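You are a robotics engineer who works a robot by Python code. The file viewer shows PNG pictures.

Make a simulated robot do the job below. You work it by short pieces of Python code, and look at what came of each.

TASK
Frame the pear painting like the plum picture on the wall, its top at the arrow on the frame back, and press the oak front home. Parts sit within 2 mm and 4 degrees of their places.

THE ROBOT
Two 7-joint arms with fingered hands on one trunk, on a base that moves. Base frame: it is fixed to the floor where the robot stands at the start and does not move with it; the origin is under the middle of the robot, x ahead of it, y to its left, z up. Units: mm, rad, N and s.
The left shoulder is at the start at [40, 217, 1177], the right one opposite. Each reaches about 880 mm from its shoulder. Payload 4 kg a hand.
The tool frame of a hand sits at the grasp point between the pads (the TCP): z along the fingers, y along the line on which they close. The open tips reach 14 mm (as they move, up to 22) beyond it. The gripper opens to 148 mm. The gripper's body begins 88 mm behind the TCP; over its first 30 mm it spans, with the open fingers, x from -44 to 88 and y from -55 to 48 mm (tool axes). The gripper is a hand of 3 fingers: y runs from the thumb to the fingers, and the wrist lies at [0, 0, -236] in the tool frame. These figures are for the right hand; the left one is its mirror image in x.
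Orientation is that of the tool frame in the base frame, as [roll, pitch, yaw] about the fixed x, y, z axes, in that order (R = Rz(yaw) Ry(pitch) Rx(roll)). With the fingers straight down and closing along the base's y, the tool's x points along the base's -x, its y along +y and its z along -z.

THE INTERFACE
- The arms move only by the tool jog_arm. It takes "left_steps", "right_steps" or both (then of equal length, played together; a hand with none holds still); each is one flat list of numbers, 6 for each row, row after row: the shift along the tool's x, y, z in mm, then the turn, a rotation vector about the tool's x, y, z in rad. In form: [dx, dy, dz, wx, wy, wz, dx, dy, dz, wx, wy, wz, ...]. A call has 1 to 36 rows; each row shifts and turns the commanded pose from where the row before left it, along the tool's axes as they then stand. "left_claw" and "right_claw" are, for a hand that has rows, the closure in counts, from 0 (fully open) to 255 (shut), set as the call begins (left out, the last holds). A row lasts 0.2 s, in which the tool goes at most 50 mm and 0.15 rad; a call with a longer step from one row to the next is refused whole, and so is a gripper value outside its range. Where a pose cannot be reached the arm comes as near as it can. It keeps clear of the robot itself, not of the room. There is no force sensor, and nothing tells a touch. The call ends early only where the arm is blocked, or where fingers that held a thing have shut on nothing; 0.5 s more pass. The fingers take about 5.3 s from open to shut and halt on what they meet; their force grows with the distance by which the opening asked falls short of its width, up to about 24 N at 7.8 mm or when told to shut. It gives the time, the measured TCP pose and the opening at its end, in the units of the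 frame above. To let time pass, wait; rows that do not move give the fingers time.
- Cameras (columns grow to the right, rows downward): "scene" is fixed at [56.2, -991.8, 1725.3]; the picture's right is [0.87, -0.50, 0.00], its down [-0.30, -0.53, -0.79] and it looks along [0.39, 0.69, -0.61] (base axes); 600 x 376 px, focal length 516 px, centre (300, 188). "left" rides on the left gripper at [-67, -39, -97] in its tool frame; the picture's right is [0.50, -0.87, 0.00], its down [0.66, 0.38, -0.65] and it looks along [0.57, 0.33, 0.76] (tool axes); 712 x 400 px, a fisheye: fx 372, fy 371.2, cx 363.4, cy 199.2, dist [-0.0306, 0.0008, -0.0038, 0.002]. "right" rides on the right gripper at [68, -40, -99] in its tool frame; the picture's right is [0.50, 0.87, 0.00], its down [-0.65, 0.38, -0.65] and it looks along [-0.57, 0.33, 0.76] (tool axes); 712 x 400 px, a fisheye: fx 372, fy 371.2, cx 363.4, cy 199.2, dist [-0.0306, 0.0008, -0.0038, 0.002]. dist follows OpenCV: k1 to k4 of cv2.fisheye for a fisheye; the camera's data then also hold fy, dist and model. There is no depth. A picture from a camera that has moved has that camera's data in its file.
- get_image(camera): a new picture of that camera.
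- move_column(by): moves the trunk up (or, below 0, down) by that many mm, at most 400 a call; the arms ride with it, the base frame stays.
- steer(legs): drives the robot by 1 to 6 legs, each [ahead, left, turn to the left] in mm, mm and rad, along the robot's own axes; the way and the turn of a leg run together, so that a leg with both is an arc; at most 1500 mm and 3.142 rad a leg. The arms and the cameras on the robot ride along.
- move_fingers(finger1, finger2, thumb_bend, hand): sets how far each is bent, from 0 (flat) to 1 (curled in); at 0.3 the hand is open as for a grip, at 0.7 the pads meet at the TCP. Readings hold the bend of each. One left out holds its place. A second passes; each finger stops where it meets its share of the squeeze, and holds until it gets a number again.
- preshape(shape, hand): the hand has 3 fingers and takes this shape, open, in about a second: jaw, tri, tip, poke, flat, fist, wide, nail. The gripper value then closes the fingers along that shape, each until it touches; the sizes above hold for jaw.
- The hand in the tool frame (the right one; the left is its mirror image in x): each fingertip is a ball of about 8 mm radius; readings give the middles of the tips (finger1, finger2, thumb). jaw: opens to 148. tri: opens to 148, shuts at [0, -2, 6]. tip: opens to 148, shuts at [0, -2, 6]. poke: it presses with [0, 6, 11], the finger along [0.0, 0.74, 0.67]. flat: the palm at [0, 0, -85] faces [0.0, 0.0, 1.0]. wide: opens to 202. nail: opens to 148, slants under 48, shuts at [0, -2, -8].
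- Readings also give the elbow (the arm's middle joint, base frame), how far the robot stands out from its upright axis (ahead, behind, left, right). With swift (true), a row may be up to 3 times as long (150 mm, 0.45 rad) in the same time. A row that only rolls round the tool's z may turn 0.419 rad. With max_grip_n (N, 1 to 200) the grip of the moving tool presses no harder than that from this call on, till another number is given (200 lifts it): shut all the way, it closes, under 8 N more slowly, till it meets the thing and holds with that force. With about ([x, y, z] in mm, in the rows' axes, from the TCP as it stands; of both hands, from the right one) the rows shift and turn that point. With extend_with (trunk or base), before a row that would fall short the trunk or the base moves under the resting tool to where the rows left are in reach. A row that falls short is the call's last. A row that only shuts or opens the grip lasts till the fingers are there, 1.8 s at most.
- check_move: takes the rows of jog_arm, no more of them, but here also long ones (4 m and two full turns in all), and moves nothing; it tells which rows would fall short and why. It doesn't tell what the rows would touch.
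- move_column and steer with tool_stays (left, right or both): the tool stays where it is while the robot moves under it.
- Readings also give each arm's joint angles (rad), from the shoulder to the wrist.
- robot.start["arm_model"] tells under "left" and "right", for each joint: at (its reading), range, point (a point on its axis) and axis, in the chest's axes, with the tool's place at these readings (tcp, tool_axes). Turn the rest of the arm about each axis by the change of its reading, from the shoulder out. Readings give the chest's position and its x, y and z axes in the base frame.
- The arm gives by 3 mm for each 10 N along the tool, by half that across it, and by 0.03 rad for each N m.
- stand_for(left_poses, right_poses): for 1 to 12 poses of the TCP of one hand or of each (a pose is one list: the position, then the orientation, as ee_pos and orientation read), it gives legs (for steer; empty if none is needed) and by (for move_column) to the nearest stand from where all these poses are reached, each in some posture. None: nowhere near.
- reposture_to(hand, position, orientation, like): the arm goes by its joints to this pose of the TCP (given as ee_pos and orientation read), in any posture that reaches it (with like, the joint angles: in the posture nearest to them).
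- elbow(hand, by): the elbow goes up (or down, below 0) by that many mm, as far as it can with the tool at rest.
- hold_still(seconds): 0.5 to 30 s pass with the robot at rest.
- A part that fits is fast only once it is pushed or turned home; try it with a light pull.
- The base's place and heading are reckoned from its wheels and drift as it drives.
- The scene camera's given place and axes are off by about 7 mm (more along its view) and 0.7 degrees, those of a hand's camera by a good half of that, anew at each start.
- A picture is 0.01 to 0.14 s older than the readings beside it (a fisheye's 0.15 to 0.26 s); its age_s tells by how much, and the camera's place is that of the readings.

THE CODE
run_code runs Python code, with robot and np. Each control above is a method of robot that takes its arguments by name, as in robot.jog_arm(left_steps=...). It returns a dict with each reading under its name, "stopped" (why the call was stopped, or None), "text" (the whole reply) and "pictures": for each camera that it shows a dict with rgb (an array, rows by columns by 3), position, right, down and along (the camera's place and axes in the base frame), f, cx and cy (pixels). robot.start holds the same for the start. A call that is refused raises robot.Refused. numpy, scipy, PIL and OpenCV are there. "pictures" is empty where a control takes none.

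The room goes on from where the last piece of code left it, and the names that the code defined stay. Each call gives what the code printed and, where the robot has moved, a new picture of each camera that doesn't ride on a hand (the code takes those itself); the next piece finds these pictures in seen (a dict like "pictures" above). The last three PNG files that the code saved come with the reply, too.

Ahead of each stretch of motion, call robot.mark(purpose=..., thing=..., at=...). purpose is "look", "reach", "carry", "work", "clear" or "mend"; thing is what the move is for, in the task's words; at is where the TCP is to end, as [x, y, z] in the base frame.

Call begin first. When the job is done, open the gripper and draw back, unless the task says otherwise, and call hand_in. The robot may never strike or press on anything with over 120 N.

Request:
begin()

```text
The code runs in /workdir/runs/start0.
time_s: 0.0
left_ee_pos: [489.2, 55.7, 1126.9]
left_orientation: [3.14, -0.003, -3.141]
left_finger_gap: 147.9
left_shape: jaw
left_bend: [0.3, 0.3, 0.3]
left_fingertips: [[-71.5, 40.9, 5.8], [70.8, 41.1, 5.5], [0.3, -81.7, 5.5]]
left_joint angles: [2.014, 0.325, -1.639, 1.529, -1.841, 2.042, -1.045]
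left_elbow: [363.0, 304.9, 1328.6]
right_ee_pos: [371.6, -367.4, 1125.0]
right_orientation: [3.141, -0.001, 3.14]
right_finger_gap: 147.7
right_shape: jaw
right_bend: [0.3, 0.3, 0.3]
right_fingertips: [[71.3, 40.6, 6.3], [-71.3, 41.4, 6.8], [-0.5, -82.3, 6.4]]
right_joint angles: [-0.18, 2.361, 0.218, 2.002, -1.283, 1.482, 1.618]
right_elbow: [116.7, -469.4, 1432.6]
trunk travel left (down, up): [-348.0, 158.0]
robot x, y, heading: [4.7, 0.7, -0.002]
stands out: [585.0, 276.0, 368.0, 551.0]
chest position: [3.9, -0.6, 1176.6]
chest axes: [[1.0, 0.0, -0.0039], [0.0, 1.0, 0.0012], [0.0039, -0.0012, 1.0]]
at 0 s; pictures: scene
```

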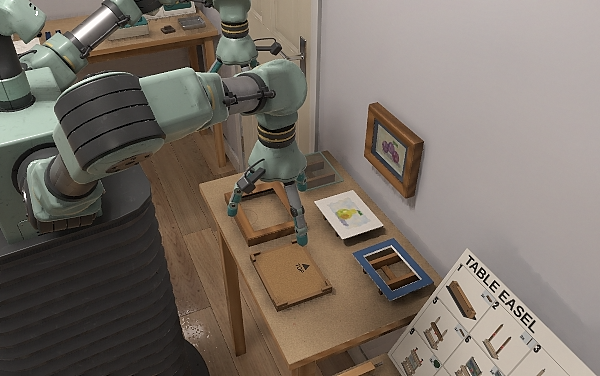

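```python
from PIL import Image
import cv2, json
print(robot.start.keys())
print(robot.start['arm_model'])
P={}
for c in ['scene','left','right']:
    r=robot.get_image(camera=c)
    p=r['pictures'][c]; P[c]=p
    print(c,{k:v for k,v in p.items() if k!='rgb'})
    Image.fromarray(p['rgb']).resize((p['rgb'].shape[1]*2,p['rgb'].shape[0]*2),Image.LANCZOS).save(c+'0.png')
```

```text
dict_keys(['stopped', 'text', 'time_s', 'left_ee_pos', 'left_orientation', 'left_finger_gap', 'left_shape', 'left_bend', 'left_fingertips', 'left_joint angles', 'left_elbow', 'right_ee_pos', 'right_orientation', 'right_finger_gap', 'right_shape', 'right_bend', 'right_fingertips', 'right_joint angles', 'right_elbow', 'trunk travel left (down, up)', 'robot x, y, heading', 'stands out', 'chest position', 'chest axes', 'pictures', 'arm_model'])
{'left': {'at': [2.01376, 0.32428, -1.63817, 1.52943, -1.84167, 2.04291, -1.04528], 'range': [[-1.15192, 2.96706], [-0.40143, 2.56563], [-2.56563, 2.56563], [0.03491, 2.51327], [-2.86234, 2.86234], [-2.86234, 2.86234], [-3.00197, 3.00197]], 'point': [[35.4, 147.8, 0.8], [35.4, 218.0, 0.7], [129.1, 253.0, 45.5], [357.1, 306.1, 152.5], [413.6, 234.1, 173.1], [479.8, 58.1, 191.0], [480.2, 58.0, 136.0]], 'axis': [[0.0, -1.0, 0.0012], [-0.4321, 0.0011, 0.9018], [-0.8548, -0.3191, -0.4092], [0.4118, 0.0626, -0.9091], [-0.3508, 0.9317, -0.0947], [0.4308, 0.7501, 0.5018], [-0.0067, 0.0017, 1.0]], 'slides': [False, False, False, False, False, False, False], 'tcp': [481.4, 57.7, -44.7], 'tool_axes': [[-1.0, -0.0004, -0.0067], [-0.0004, 1.0, -0.0017], [0.0067, -0.0017, -1.0]]}, 'right': {'at': [-0.18047, 2.36056, 0.21904, 2.00242, -1.28282, 1.48109, 1.61757], 'range': [[-1.15192, 2.96706], [-0.40143, 2.56563], [-2.56563, 2.56563], [0.03491, 2.51327], [-2.86234, 2.86234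], [-2.86234, 2.86234], [-3.00197, 3.00197]], 'point': [[35.4, -145.0, 1.1], [35.4, -215.1, 1.2], [49.1, -292.2, 77.9], [110.7, -467.3, 256.3], [201.6, -446.0, 247.4], [361.2, -363.9, 188.4], [361.6, -364.0, 133.4]], 'axis': [[0.0, -1.0, 0.0012], [-0.9844, 0.0002, 0.1757], [0.1248, -0.7031, 0.7], [-0.0931, 0.6941, 0.7138], [0.8451, 0.4342, -0.312], [-0.0374, 0.8646, -0.5011], [0.0068, -0.0007, -1.0]], 'slides': [False, False, False, False, False, False, False], 'tcp': [362.8, -364.1, -47.2], 'tool_axes': [[-1.0, -0.0003, -0.0068], [-0.0003, 1.0, -0.0007], [0.0068, -0.0007, -1.0]]}}
scene {'position': array([  56.2, -991.8, 1725.3]), 'right': array([ 0.8681, -0.4965,  0.    ]), 'down': array([-0.3049, -0.5332, -0.7892]), 'along': array([ 0.3918,  0.685 , -0.6142]), 'f': 516.5, 'cx': 300.0, 'cy': 188.0, 'age_s': 0.087}
left {'position': array([ 559.3,   17. , 1223.6]), 'right': array([-0.5   , -0.866 , -0.0017]), 'down': array([-0.6542,  0.3765,  0.656 ]), 'along': array([-0.5674,  0.329 , -0.7548]), 'f': 372.0, 'cx': 363.4, 'cy': 199.2, 'fy': 371.2, 'dist': array([-0.0306,  0.0008, -0.0038,  0.002 ]), 'model': 'fisheye', 'age_s': 0.163}
right {'position': array([ 302.8, -406.5, 1224.9]), 'right': array([-0.5003,  0.8659,  0.0022]), 'down': array([0.6551, 0.3768, 0.6549]), 'along': array([ 0.5662,  0.329 , -0.7558]), 'f': 372.0, 'cx': 363.4, 'cy': 199.2, 'fy': 371.2, 'dist': array([-0.0306,  0.0008, -0.0038,  0.002 ]), 'model': 'fisheye', 'age_s': 0.192}
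at 0 s; pictures: scene0.png, left0.png, right0.png
```

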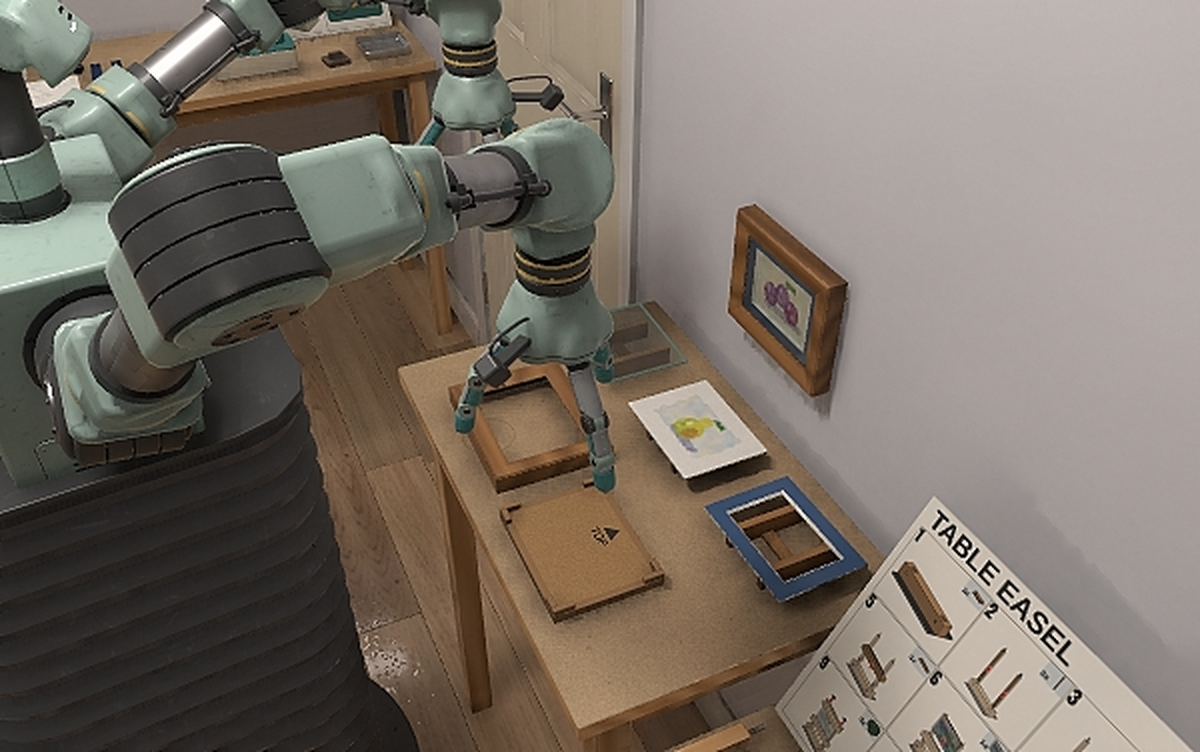

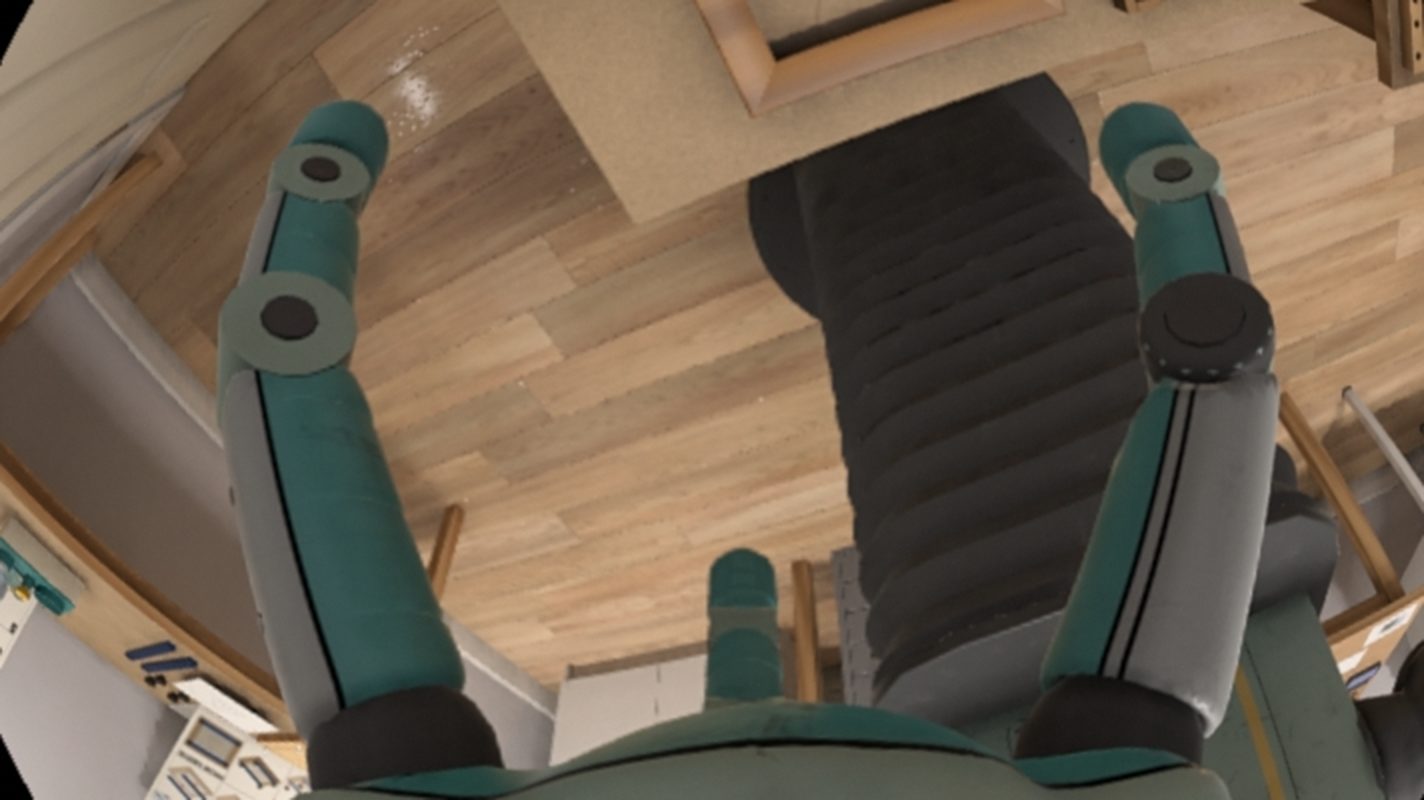

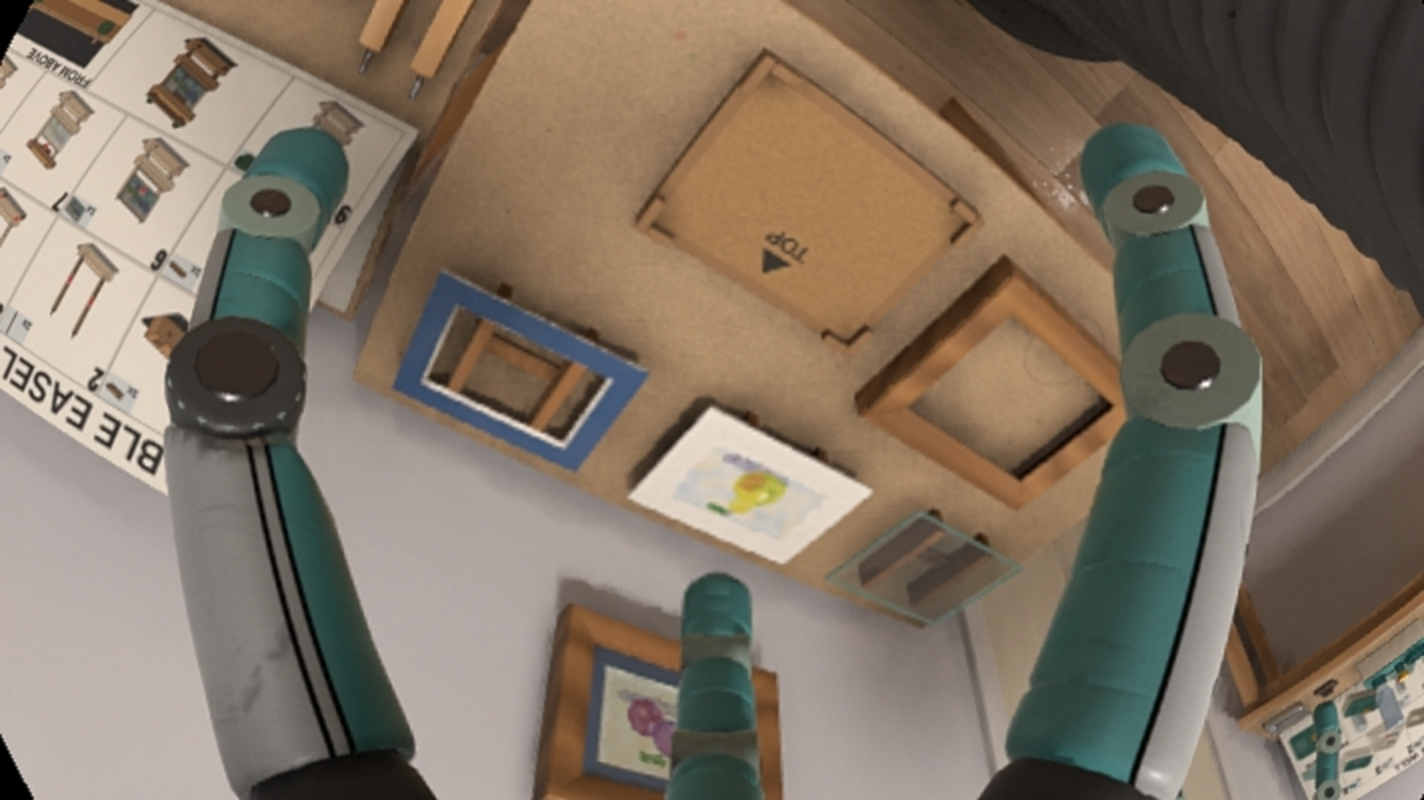

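```python
from scipy.spatial.transform import Rotation as Rot
from scipy.optimize import least_squares
def ray(p,u,v):
    if p.get('model')=='fisheye':
        K=np.array([[p['f'],0,p['cx']],[0,p['fy'],p['cy']],[0,0,1.]])
        x=(u-p['cx'])/p['f']; y=(v-p['cy'])/p['fy']; td=np.hypot(x,y); t=td
        k=p['dist']
        for i in range(20): t=td/(1+k[0]*t**2+k[1]*t**4+k[2]*t**6+k[3]*t**8)
        d=np.array([x/max(td,1e-9)*np.sin(t),y/max(td,1e-9)*np.sin(t),np.cos(t)])
    else:
        d=np.array([(u-p['cx'])/p['f'],(v-p['cy'])/p['f'],1.])
    d=d[0]*p['right']+d[1]*p['down']+d[2]*p['along']
    return d/np.linalg.norm(d)
def proj(p,X):
    X=np.asarray(X,float)-p['position']
    x=X@p['right'];y=X@p['down'];z=X@p['along']
    if p.get('model')=='fisheye':
        r=np.hypot(x,y); t=np.arctan2(r,z); k=p['dist']
        td=t*(1+k[0]*t**2+k[1]*t**4+k[2]*t**6+k[3]*t**8)
        return np.stack([p['cx']+p['f']*td*x/np.maximum(r,1e-9),p['cy']+p['fy']*td*y/np.maximum(r,1e-9)],-1)
    return np.stack([p['cx']+p['f']*x/z,p['cy']+p['f']*y/z],-1)
def onz(p,u,v,z):
    d=ray(p,u,v); return p['position']+d*(z-p['position'][2])/d[2]
def tri(obs):
    A=np.zeros((3,3));b=np.zeros(3)
    for p,u,v in obs:
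        d=ray(p,u,v);M=np.eye(3)-np.outer(d,d);A+=M;b+=M@p['position']
    X=np.linalg.solve(A,b)
    return X,[float(np.linalg.norm(np.cross(X-p['position'],ray(p,u,v)))) for p,u,v in obs]
def crop(p,box,s,name,grid=10):
    im=p['rgb'] if isinstance(p,dict) else p
    x0,y0,x1,y1=box
    c=cv2.resize(im[y0:y1,x0:x1],None,fx=s,fy=s,interpolation=cv2.INTER_CUBIC)
    c=np.ascontiguousarray(c)
    if grid:
        for x in range((x0//grid+1)*grid,x1,grid):
            X=int((x-x0+.5)*s); cv2.line(c,(X,0),(X,6),(255,255,0),1)
            if x%(2*grid)==0: cv2.putText(c,str(x),(X-12,18),0,.4,(255,255,0),1)
        for y in range((y0//grid+1)*grid,y1,grid):
            Y=int((y-y0+.5)*s); cv2.line(c,(0,Y),(6,Y),(255,255,0),1)
            if y%(2*grid)==0: cv2.putText(c,str(y),(8,Y+4),0,.4,(255,255,0),1)
    Image.fromarray(c).save(name)
crop(P['scene'],(195,140,450,330),6,'a.png')
crop(P['right'],(180,10,590,330),4,'b.png')
crop(P['scene'],(350,90,440,210),8,'c.png')
```

```text
at 0 s; pictures: a.png, b.png, c.png
```

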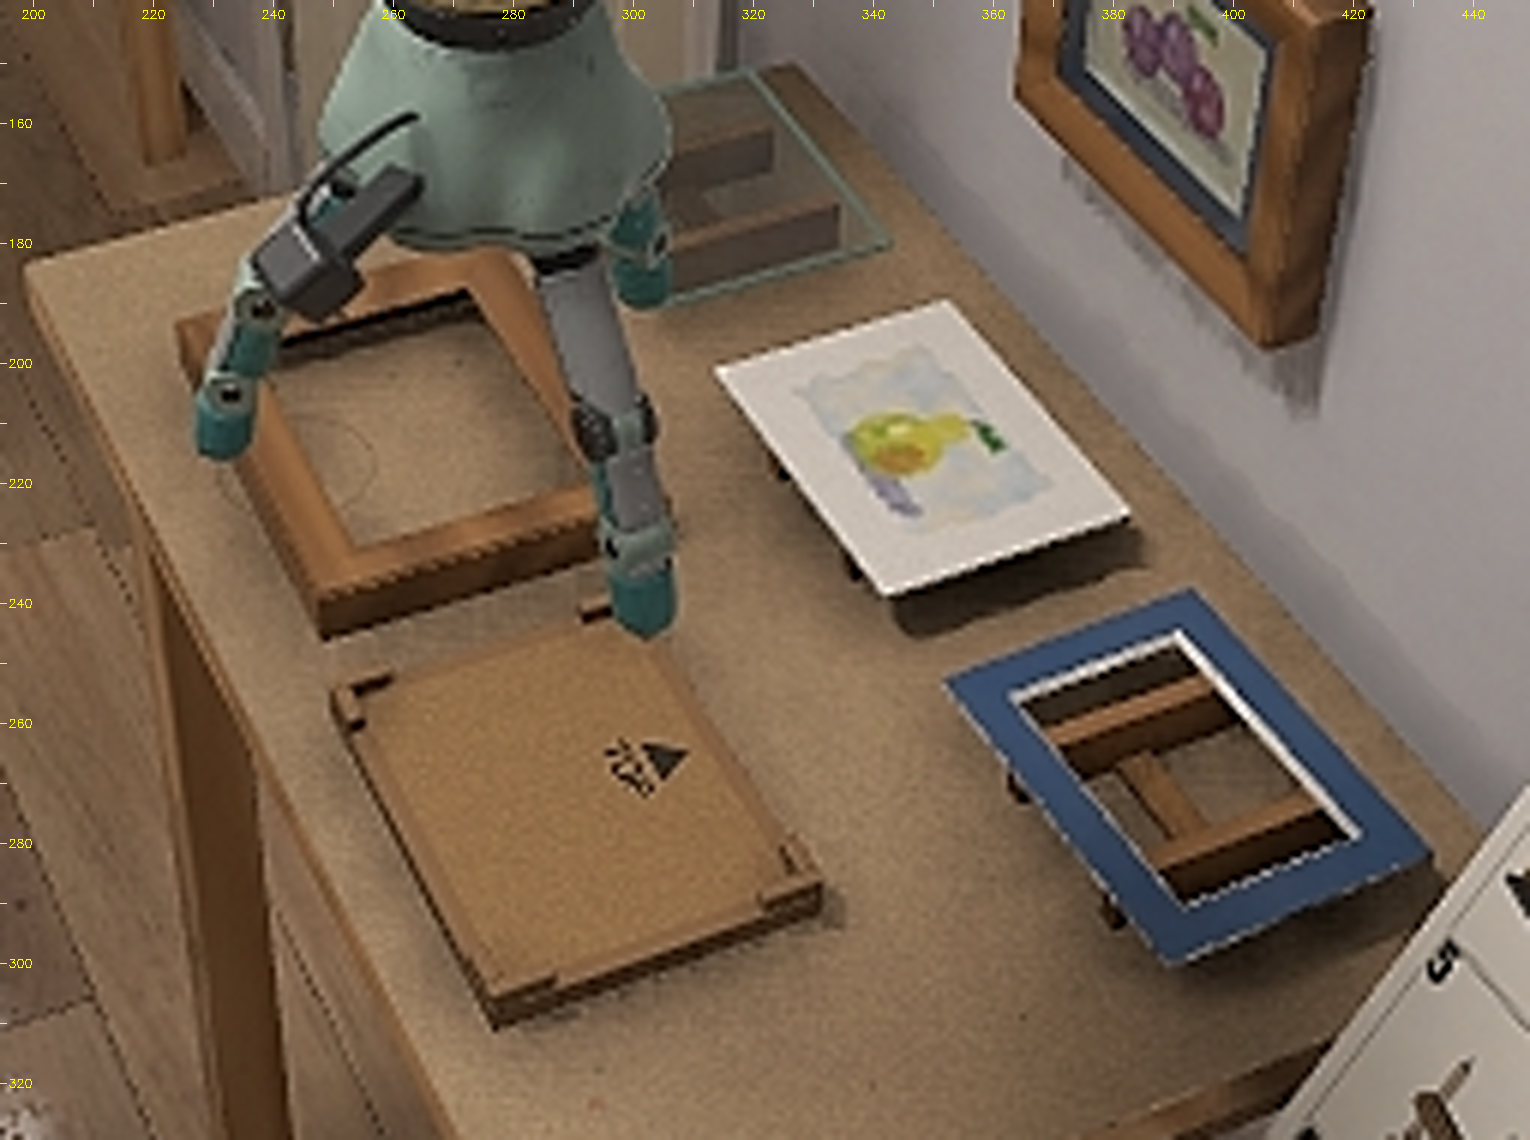

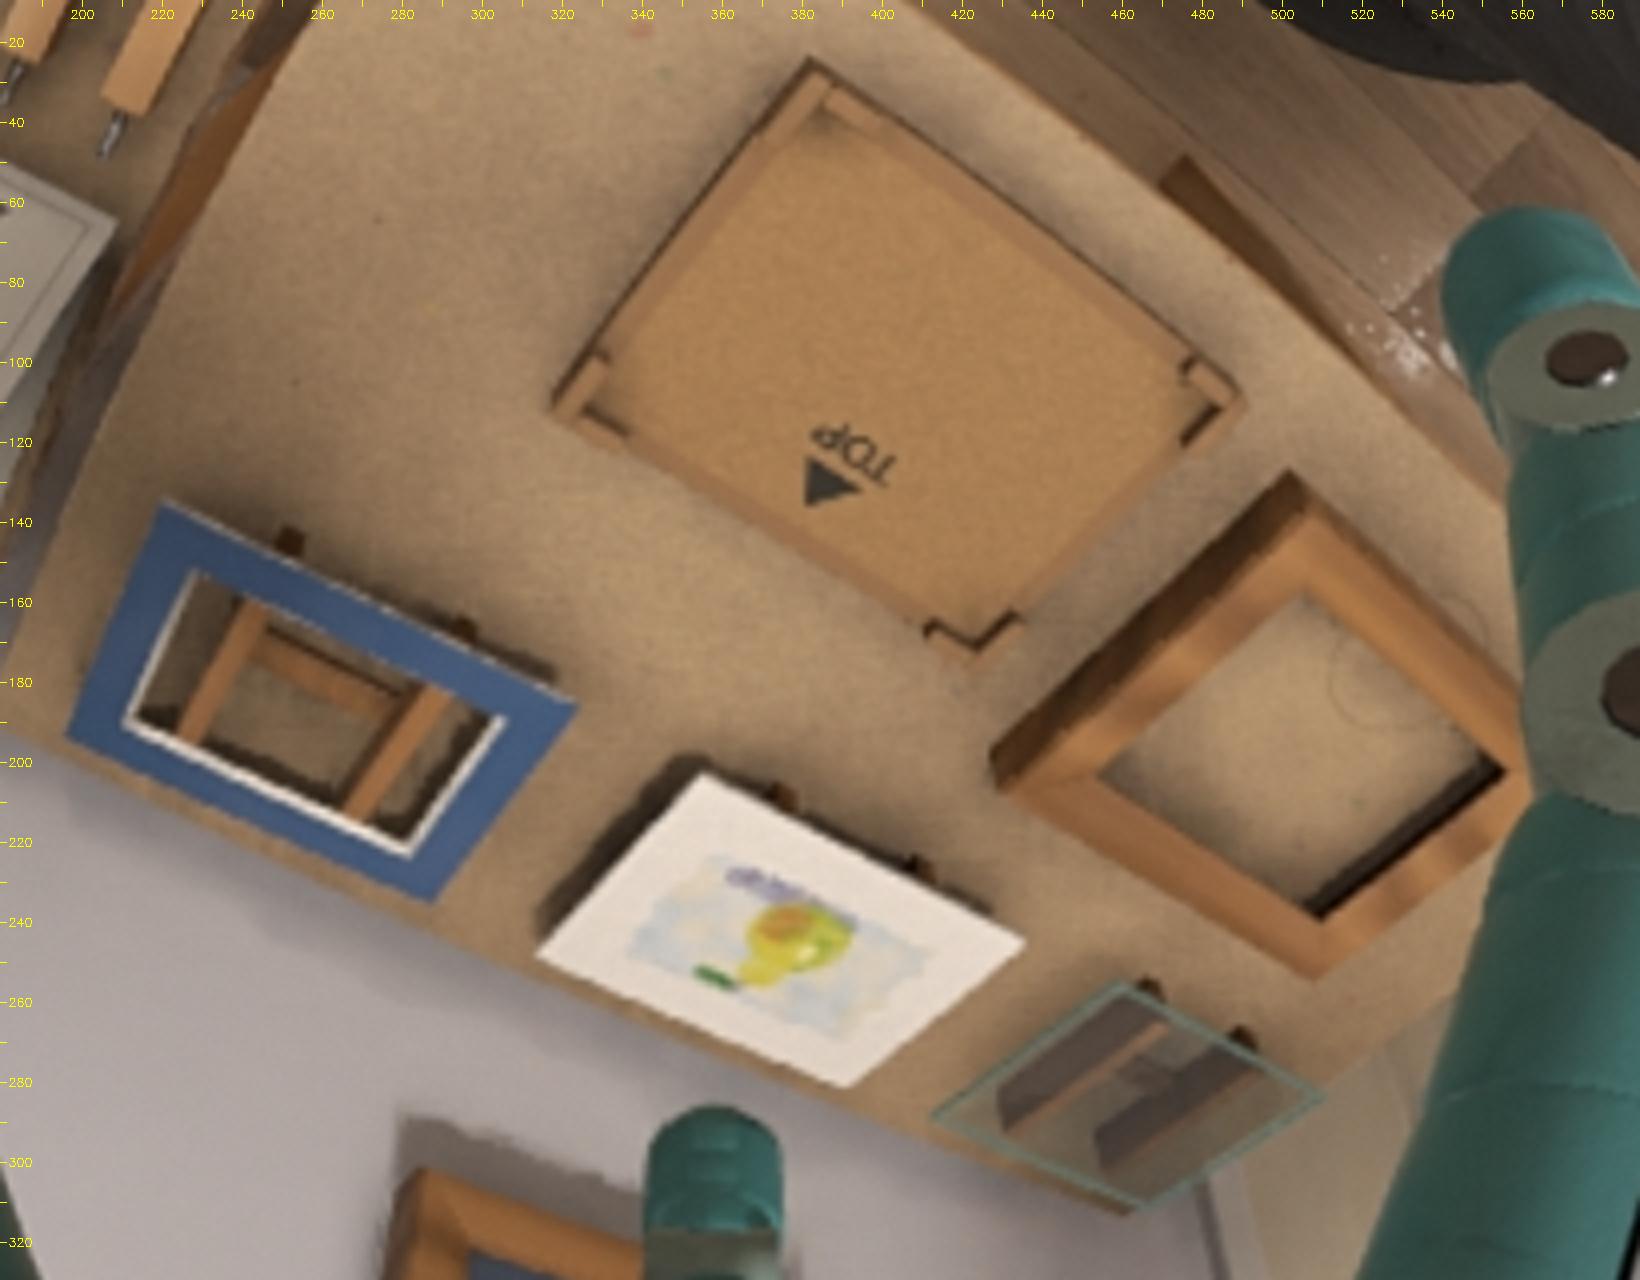

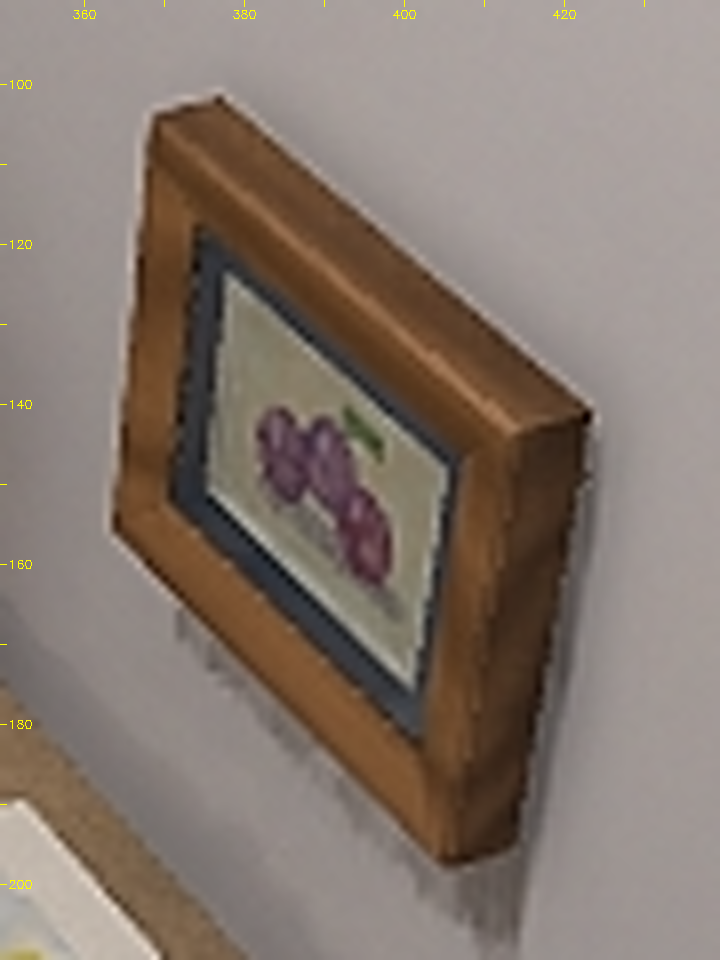

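```python
S=lambda X,Y:(P['scene'],195+X/6-.5,140+Y/6-.5)
Rr=lambda X,Y:(P['right'],180+X/4-.5,10+Y/4-.5)
pairs={'p--':(S(886,596),Rr(703,771)),'p-+':(S(714,369),Rr(1026,942)),'p++':(S(945,300),Rr(847,1088)),'p+-':(S(1132,515),Rr(535,955)),
'm--':(S(1172,966),Rr(165,499)),'m-+':(S(944,682),Rr(579,706)),'m++':(S(1189,588),Rr(432,905)),'m+-':(S(1436,853),Rr(65,737)),
'b--':(S(493,1002),Rr(815,72)),'b-+':(S(331,688),Rr(1243,400)),'b+-':(S(822,880),Rr(555,415)),'b--bot':(S(496,1030),Rr(810,57)),
'o--top':(S(320,597),Rr(1312,503)),'o--bot':(S(325,638),Rr(1290,469)),
'g++':(S(750,72),Rr(1143,1211)),'g+-':(S(890,243),Rr(930,1115)),'arrow':(S(688,751),Rr(806,507)),'spot':(S(596,1105),Rr(640,32)),'dot1':(S(1024,1016),Rr(296,382)),'dot2':(S(873,1086),Rr(378,220))}
for k,v in pairs.items():
    X,e=tri(v);print(k,X.round(1),np.round(e,1))
def ortho(p,z,x0,x1,y0,y1,s=2,name=None,grid=20):
    # up = +x, left = +y
    xs=x1-np.arange(int((x1-x0)*s))/s; ys=y1-np.arange(int((y1-y0)*s))/s
    Y,X=np.meshgrid(ys,xs)
    uv=proj(p,np.stack([X,Y,np.full_like(X,z)],-1)).astype(np.float32)
    c=cv2.remap(p['rgb'],uv[...,0],uv[...,1],cv2.INTER_CUBIC)
    if grid:
        for y in range(int(np.ceil(y0/grid))*grid,int(y1),grid):
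            U=int((y1-y)*s);cv2.line(c,(U,0),(U,6),(255,255,0),1)
            if y%(2*grid)==0:cv2.putText(c,str(y),(U-16,18),0,.4,(255,255,0),1)
        for x in range(int(np.ceil(x0/grid))*grid,int(x1),grid):
            V=int((x1-x)*s);cv2.line(c,(0,V),(6,V),(255,255,0),1)
            if x%(2*grid)==0:cv2.putText(c,str(x),(8,V+4),0,.4,(255,255,0),1)
    if name: Image.fromarray(c).save(name)
    return c
```

```text
p-- [ 596.6 -249.2  853.2] [4.4 4.4]
p-+ [ 597.8 -112.3  871.7] [6. 6.]
p++ [ 727.5 -103.   851.2] [7.1 7.1]
p+- [ 717.3 -255.7  847.3] [4.8 4.8]
m-- [ 590.6 -448.9  838.8] [2.4 2.4]
m-+ [ 592.9 -297.6  850.1] [3. 3.]
m++ [ 711.5 -301.9  846.8] [4.2 4.2]
m+- [ 709.8 -455.8  838.6] [3.2 3.2]
b-- [ 374.8 -337.9  835.8] [2.5 2.5]
b-+ [ 384.  -189.   860.2] [3.8 3.8]
b+- [ 503.6 -350.8  839.7] [0.8 0.8]
b--bot [ 374.8 -338.7  820.9] [2.2 2.2]
o--top [ 391.8 -165.1  885.4] [3.5 3.5]
o--bot [ 394.7 -159.2  856.8] [3.3 3.3]
g++ [754.8 103.4 844.2] [9.7 9.7]
g+- [729.  -56.6 850.8] [8.7 8.7]
arrow [ 492.2 -272.1  843.5] [0.4 0.4]
spot [ 392.3 -382.   815.7] [2.4 2.4]
dot1 [ 544.5 -425.5  815.3] [1.4 1.4]
dot2 [ 480.9 -423.5  814.8] [0.1 0.1]
at 0 s; pictures: none, as the robot has not moved
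```

```python
crop(P['left'],(230,0,610,130),4,'a.png')
ortho(P['right'],820,330,800,-540,160,2,'b.png')
ortho(P['scene'],820,330,800,-540,160,2,'c.png')
```

```text
at 0 s; pictures: a.png, b.png, c.png
```

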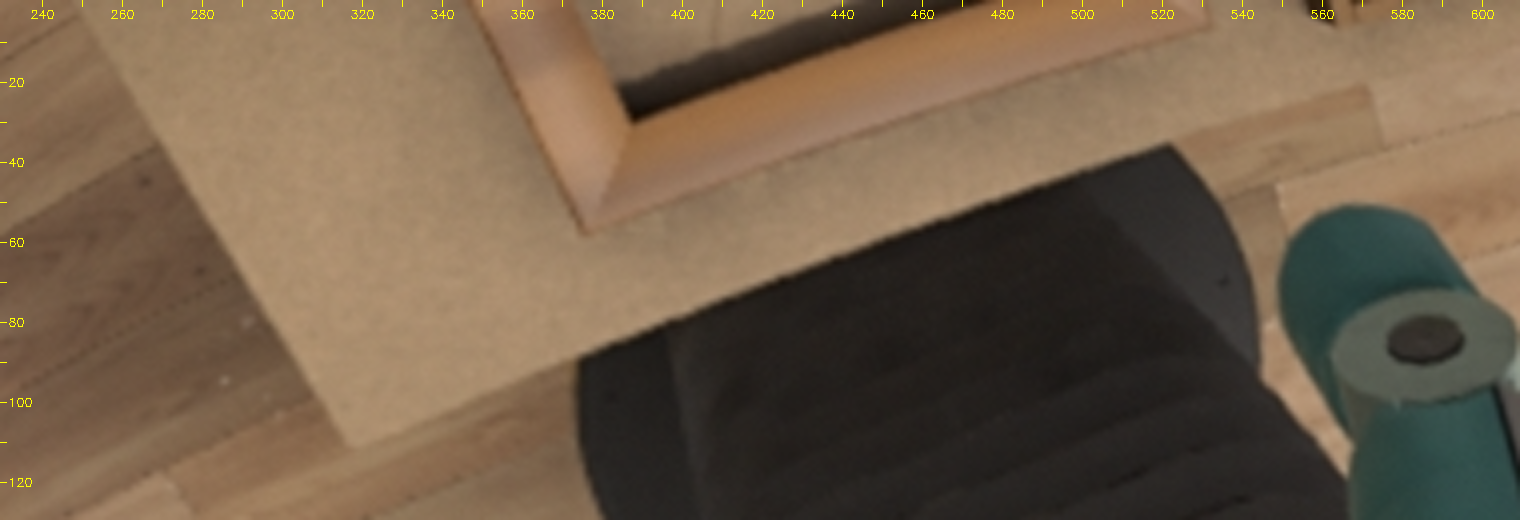

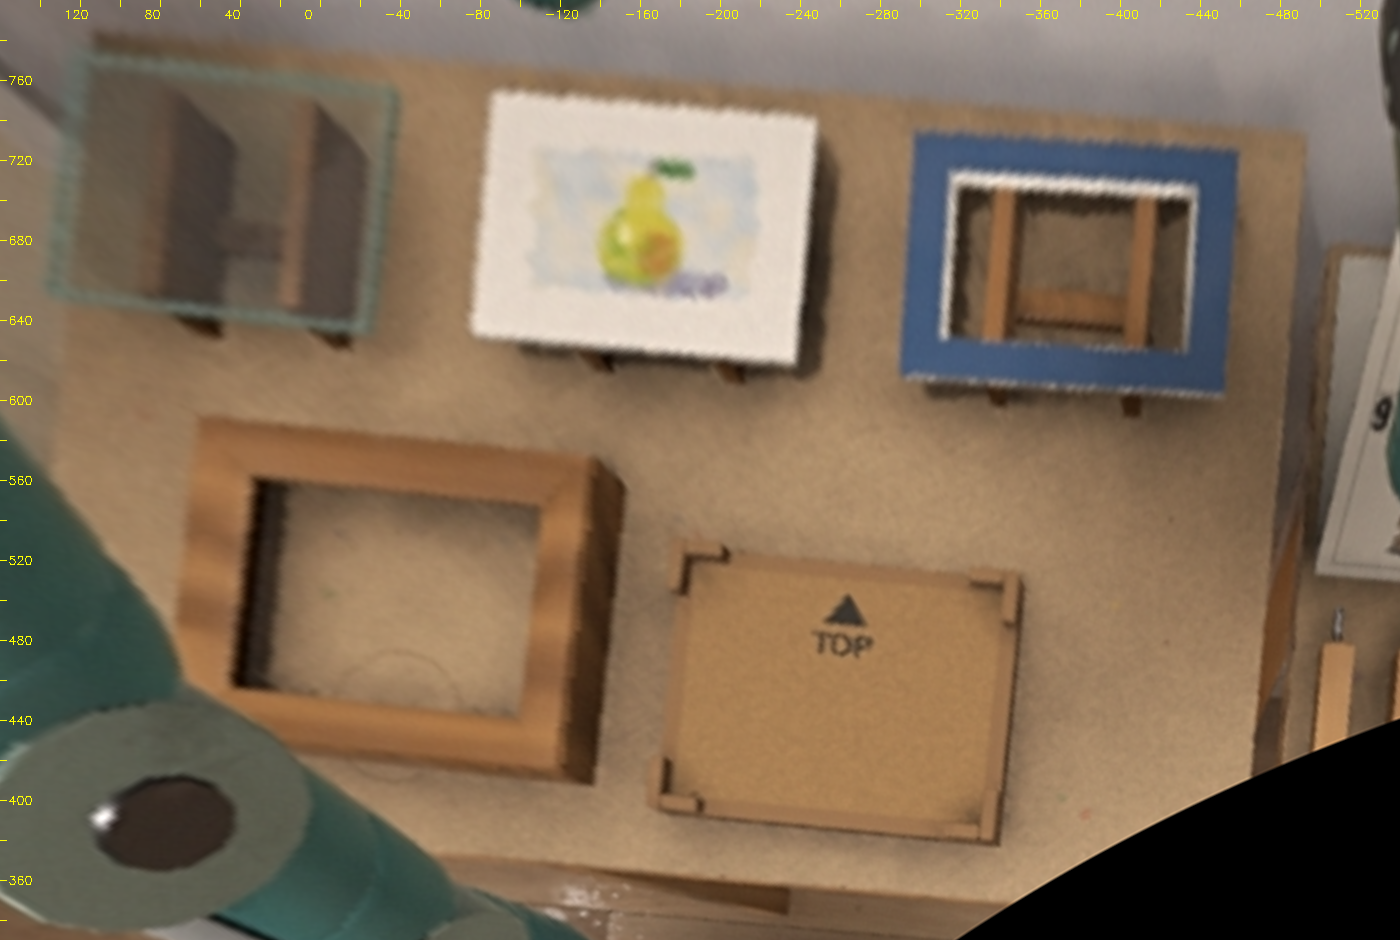

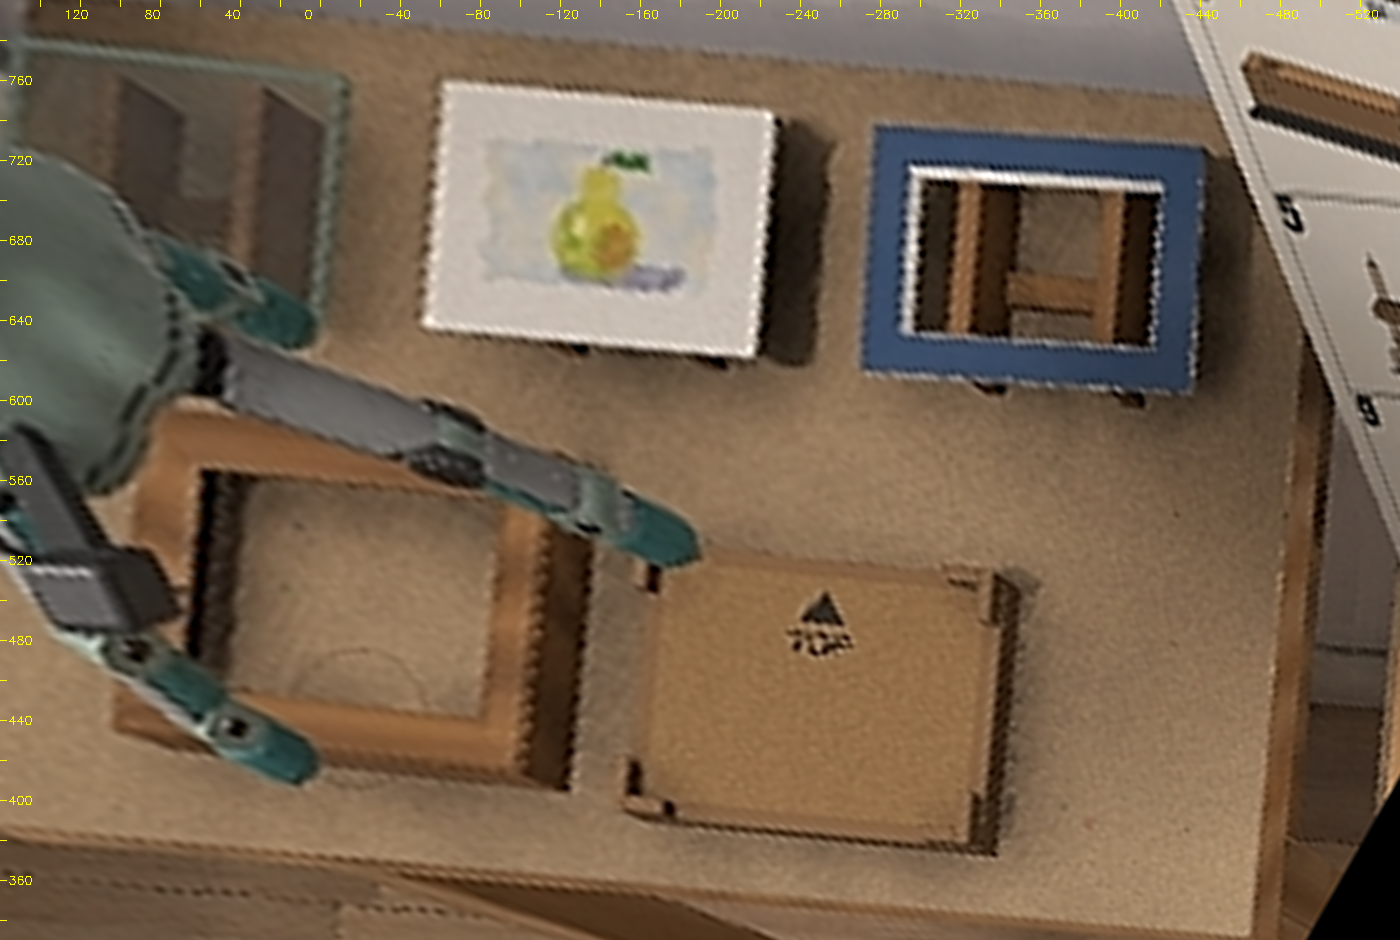

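```python
Lf=lambda X,Y:(P['left'],230+X/4-.5,0+Y/4-.5)
print('oak -+',tri([Lf(586,237),S(177,322)]))
print('oak --',tri([Lf(1212,28),Rr(1312,503)]))
print('oak in -+',tri([Lf(633,125),Rr(1507,771)]))
print('table -+',tri([Lf(352,448),S(20,262)]))
print('back -+',tri([Lf(1345,28),Rr(1243,400)]))
def adj(p,d):
    q=dict(p);Rm=Rot.from_rotvec(d[3:]).as_matrix()
    q['position']=p['position']+d[:3]
    for k in['right','down','along']:q[k]=Rm@p[k]
    return q
def corner(c,sx,sy,W,L,z):
    a=c[2];return np.array([c[0]+np.cos(a)*sx*W/2-np.sin(a)*sy*L/2,c[1]+np.sin(a)*sx*W/2+np.cos(a)*sy*L/2,z])
names=['scene','right','left']
def cname(p): return [n for n in names if P[n] is p][0]
sg={'+':1,'-':-1}
obs=[]
for k in ['p--','p-+','p++','p+-','m--','m-+','m++','m+-','b--','b-+','b+-','g++','g+-']:
    for o in pairs[k]: obs.append((k,o))
obs+=[('b++',Rr(972,668)),('b-+',Lf(1345,28)),('g--',Rr(1122,982)),('g-+',Rr(1327,1098)),('o--',S(320,597)),('o--',Rr(1312,503)),('o--',Lf(1212,28)),('o-+',Lf(586,237)),('o-+',S(177,322)),('o+-',Rr(998,790)),('o++',Rr(1315,980)),
('u--',S(325,638)),('u--',Rr(1290,469)),('u+-',Rr(990,752)),('c--',S(496,1030)),('c--',Rr(810,57)),('c+-',S(822,912)),
('i-+',Lf(633,125)),('i-+',Rr(1507,771)),('i++',Rr(1322,922)),('i+-',Rr(1097,773)),('i--',Rr(1304,594)),('i--',S(357,550)),('i++',S(468,286))]
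free={'spot':pairs['spot'],'dot1':pairs['dot1'],'dot2':pairs['dot2'],'tc':[Lf(352,448),S(20,262)]}
st=robot.start
def T(r,h): return np.array(r[h+'_ee_pos'],float),Rot.from_euler('xyz',r[h+'_orientation']).as_matrix()
pp,RR=T(st,'right'); tipsW=[pp+RR@np.array(t) for t in st['right_fingertips']]
print([proj(P['scene'],t) for t in tipsW])
def unpack(x):
    cams={n:adj(P[n],x[6*i:6*i+6]) for i,n in enumerate(names)}
    y=x[18:]
    W,L,z,Wb,Lb,zb,Wo,Lo,zo,zt,Wi,Li,zi=y[15:28]
    rect={'p':(y[0:3],W,L,z),'m':(y[3:6],W,L,z),'g':(y[6:9],W,L,z),'b':(y[9:12],Wb,Lb,zb),'c':(y[9:12],Wb,Lb,zt),'o':(y[12:15],Wo,Lo,zo),'u':(y[12:15],Wo,Lo,zt),'i':(y[12:15],Wi,Li,zi)}
    return cams,rect,y[28:].reshape(-1,2),zt
def res(x):
    cams,rect,fp,zt=unpack(x);r=[]
    for k,(p,u,v) in obs:
        c,W,L,z=rect[k[0]]
        r+=list((proj(cams[cname(p)],corner(c,sg[k[1]],sg[k[2]],W,L,z))-[u,v])/.6)
    for xy,os_ in zip(fp,free.values()):
        for p,u,v in os_: r+=list((proj(cams[cname(p)],[*xy,zt])-[u,v])/.6)
    r+=list(x[0:3]/6)+list(x[3:6]/.008)+list(x[6:9]/3)+list(x[9:12]/.005)+list(x[12:15]/3)+list(x[15:18]/.005)
    return np.array(r)
x0=np.r_[np.zeros(18),660,-180,-.07,650,-375,-.07,680,20,-.07,445,-265,-.07,480,-60,-.07,115,150,850,130,165,835,150,185,850,820,100,130,850,392,-382,544,-425,480,-423,380,130]
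sol=least_squares(res,x0,x_scale='jac');cams0,rect0,fp0,zt=unpack(sol.x)
sd=np.sqrt(np.diag(np.linalg.inv(sol.jac.T@sol.jac)))
np.set_printoptions(suppress=True,precision=3,linewidth=150)
print(sol.cost,len(sol.fun),sol.x[:18]);[print(k,v) for k,v in rect0.items()];print(sd[18:])
```

```text
oak -+ (array([431.81657316,  76.10198543, 838.47678046]), [5.510239315860008, 5.510239315860083])
oak -- (array([ 411.93669853, -118.71195473,  818.77232641]), [1.3459174236261722, 1.3459174236261258])
oak in -+ (array([455.50449026,  46.81696977, 818.25363717]), [2.0703196479028505, 2.0703196479028847])
table -+ (array([395.99856691, 179.92741221, 814.27960108]), [9.948445336783653, 9.948445336783669])
back -+ (array([ 396.30171468, -163.06794642,  815.67656991]), [1.8381982616066017, 1.8381982616066366])
[array([233.86975318, 215.71476528]), array([302.75530708, 191.31426205]), array([302.95190339, 243.66724128])]
20.855227775642557 134 [ 0.771  3.215 -3.488 -0.013  0.002 -0.002 -2.603 -1.529 -1.856 -0.     0.002  0.002  2.41   0.726  2.728  0.003 -0.001  0.001]
p (array([ 680.254, -164.047,   -0.085]), np.float64(121.23153040385456), np.float64(160.9236522911277), np.float64(819.6792208623821))
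m (array([ 662.919, -375.192,   -0.056]), np.float64(121.23153040385456), np.float64(160.9236522911277), np.float64(819.6792208623821))
g (array([697.459,  45.872,  -0.132]), np.float64(121.23153040385456), np.float64(160.9236522911277), np.float64(819.6792208623821))
b (array([ 454.191, -256.059,   -0.093]), np.float64(135.82942438006356), np.float64(172.6100020986965), np.float64(809.896259020246))
c (array([ 454.191, -256.059,   -0.093]), np.float64(135.82942438006356), np.float64(172.6100020986965), np.float64(790.7392384523758))
o (array([500.245, -28.103,  -0.102]), np.float64(159.9849414644396), np.float64(199.1893773074491), np.float64(813.6699609609527))
u (array([500.245, -28.103,  -0.102]), np.float64(159.9849414644396), np.float64(199.1893773074491), np.float64(790.7392384523758))
i (array([500.245, -28.103,  -0.102]), np.float64(107.19244795163891), np.float64(145.90524358758992), np.float64(811.6537125907643))
[3.404 3.039 0.006 3.363 2.629 0.006 3.618 4.017 0.007 2.576 2.42  0.005 2.682 2.961 0.004 1.009 1.181 3.942 1.087 1.266 3.651 1.248 1.539 3.68
 3.751 1.059 1.299 3.753 2.585 2.415 2.998 2.583 2.779 2.52  2.946 4.175]
at 0 s; pictures: none, as the robot has not moved
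```

```python
cs,cr,cl=cams0['scene'],cams0['right'],cams0['left']
def S2(X,Y): return (cs,)+S(X,Y)[1:]
def R2(X,Y): return (cr,)+Rr(X,Y)[1:]
def L2(X,Y): return (cl,)+Lf(X,Y)[1:]
for n,o in dict(far_left=S2(795,62),far_mid=S2(1100,400),far_r=S2(1480,830),rfar=R2(1130,1218),rfar2=R2(0,735),near=S2(20,262),near2=L2(352,448),near3=L2(1170,143),near4=R2(1160,180),near5=R2(910,0)).items(): print(n,onz(*o,zt).round(0))
# plum picture
print('plum lower right front',tri([S2(1268,350),R2(422,1168)]))
C=lambda X,Y:(cs,350+X/8-.5,90+Y/8-.5)
def onplane(o,pt,n):
    d=ray(*o);return o[0]['position']+d*((np.array(pt)-o[0]['position'])@n)/(d@n)
a=onz(*S2(795,62),zt);b=onz(*S2(1480,830),zt);t=(a-b)/np.linalg.norm(a-b);n=np.array([t[1],-t[0],0]);print(n)
for off in (0,10,20):
  print(off,[onplane(C(*q),a+n*off,n).round(0) for q in [(220,97),(592,412),(515,845)]],[onplane(C(*q),a+n*(off-28),n).round(0) for q in [(155,118),(512,435),(445,865),(113,525)]])
def ori(yaw): return [np.pi,0,np.pi+yaw]
poses=[[680,-164,825]+ori(-.085),[663,-375,825]+ori(-.056),[454,-256,815]+ori(-.09)]
print(robot.stand_for(right_poses=poses)['text'])
poses2=poses+[[697,46,825]+ori(-.13),[500,-28,815]+ori(-.1)]
print(robot.stand_for(right_poses=poses2)['text'])
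print(robot.stand_for(right_poses=poses,left_poses=[[697,46,825]+ori(-.13),[500,-28,815]+ori(-.1),[454,-256,815]+ori(-.09)])['text'])
print(robot.stand_for(right_poses=poses,left_poses=[[697,46,825]+ori(np.pi-.13),[500,-28,815]+ori(np.pi-.1),[454,-256,815]+ori(np.pi-.09)])['text'])
```

```text
far_left [814. 147. 791.]
far_mid [ 790. -156.  791.]
far_r [ 763. -442.  791.]
rfar [811. 151. 791.]
rfar2 [ 764. -490.  791.]
near [394. 187. 791.]
near2 [397. 184. 791.]
near3 [372. -99. 791.]
near4 [ 354. -225.  791.]
near5 [ 348. -321.  791.]
plum lower right front (array([ 774.23 , -271.679,  910.787]), [0.2003403107281017, 0.20034031072801647])
[ 0.996 -0.086  0.   ]
0 [array([ 793.,  -99., 1089.]), array([ 776., -294., 1089.]), array([ 776., -295.,  935.])] [array([ 764., -103., 1092.]), array([ 748., -293., 1091.]), array([ 748., -296.,  939.]), array([ 764., -103.,  939.])]
10 [array([ 804.,  -85., 1079.]), array([ 787., -283., 1080.]), array([ 787., -284.,  923.])] [array([ 776.,  -89., 1082.]), array([ 759., -282., 1081.]), array([ 759., -285.,  927.]), array([776., -89., 927.])]
20 [array([ 815.,  -72., 1070.]), array([ 798., -272., 1070.]), array([ 798., -274.,  911.])] [array([ 787.,  -75., 1072.]), array([ 770., -271., 1071.]), array([ 770., -274.,  914.]), array([787., -74., 914.])]
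legs: [[150.0, 0.0, 0.0]]
by: 0.0
legs: [[75.0, 0.0, 0.0], [0.0, 0.0, 0.524]]
by: 0.0
legs: [[150.0, -75.0, 0.0]]
by: 0.0
legs: [[150.0, -75.0, 0.0]]
by: 0.0
at 0 s; pictures: scene
```

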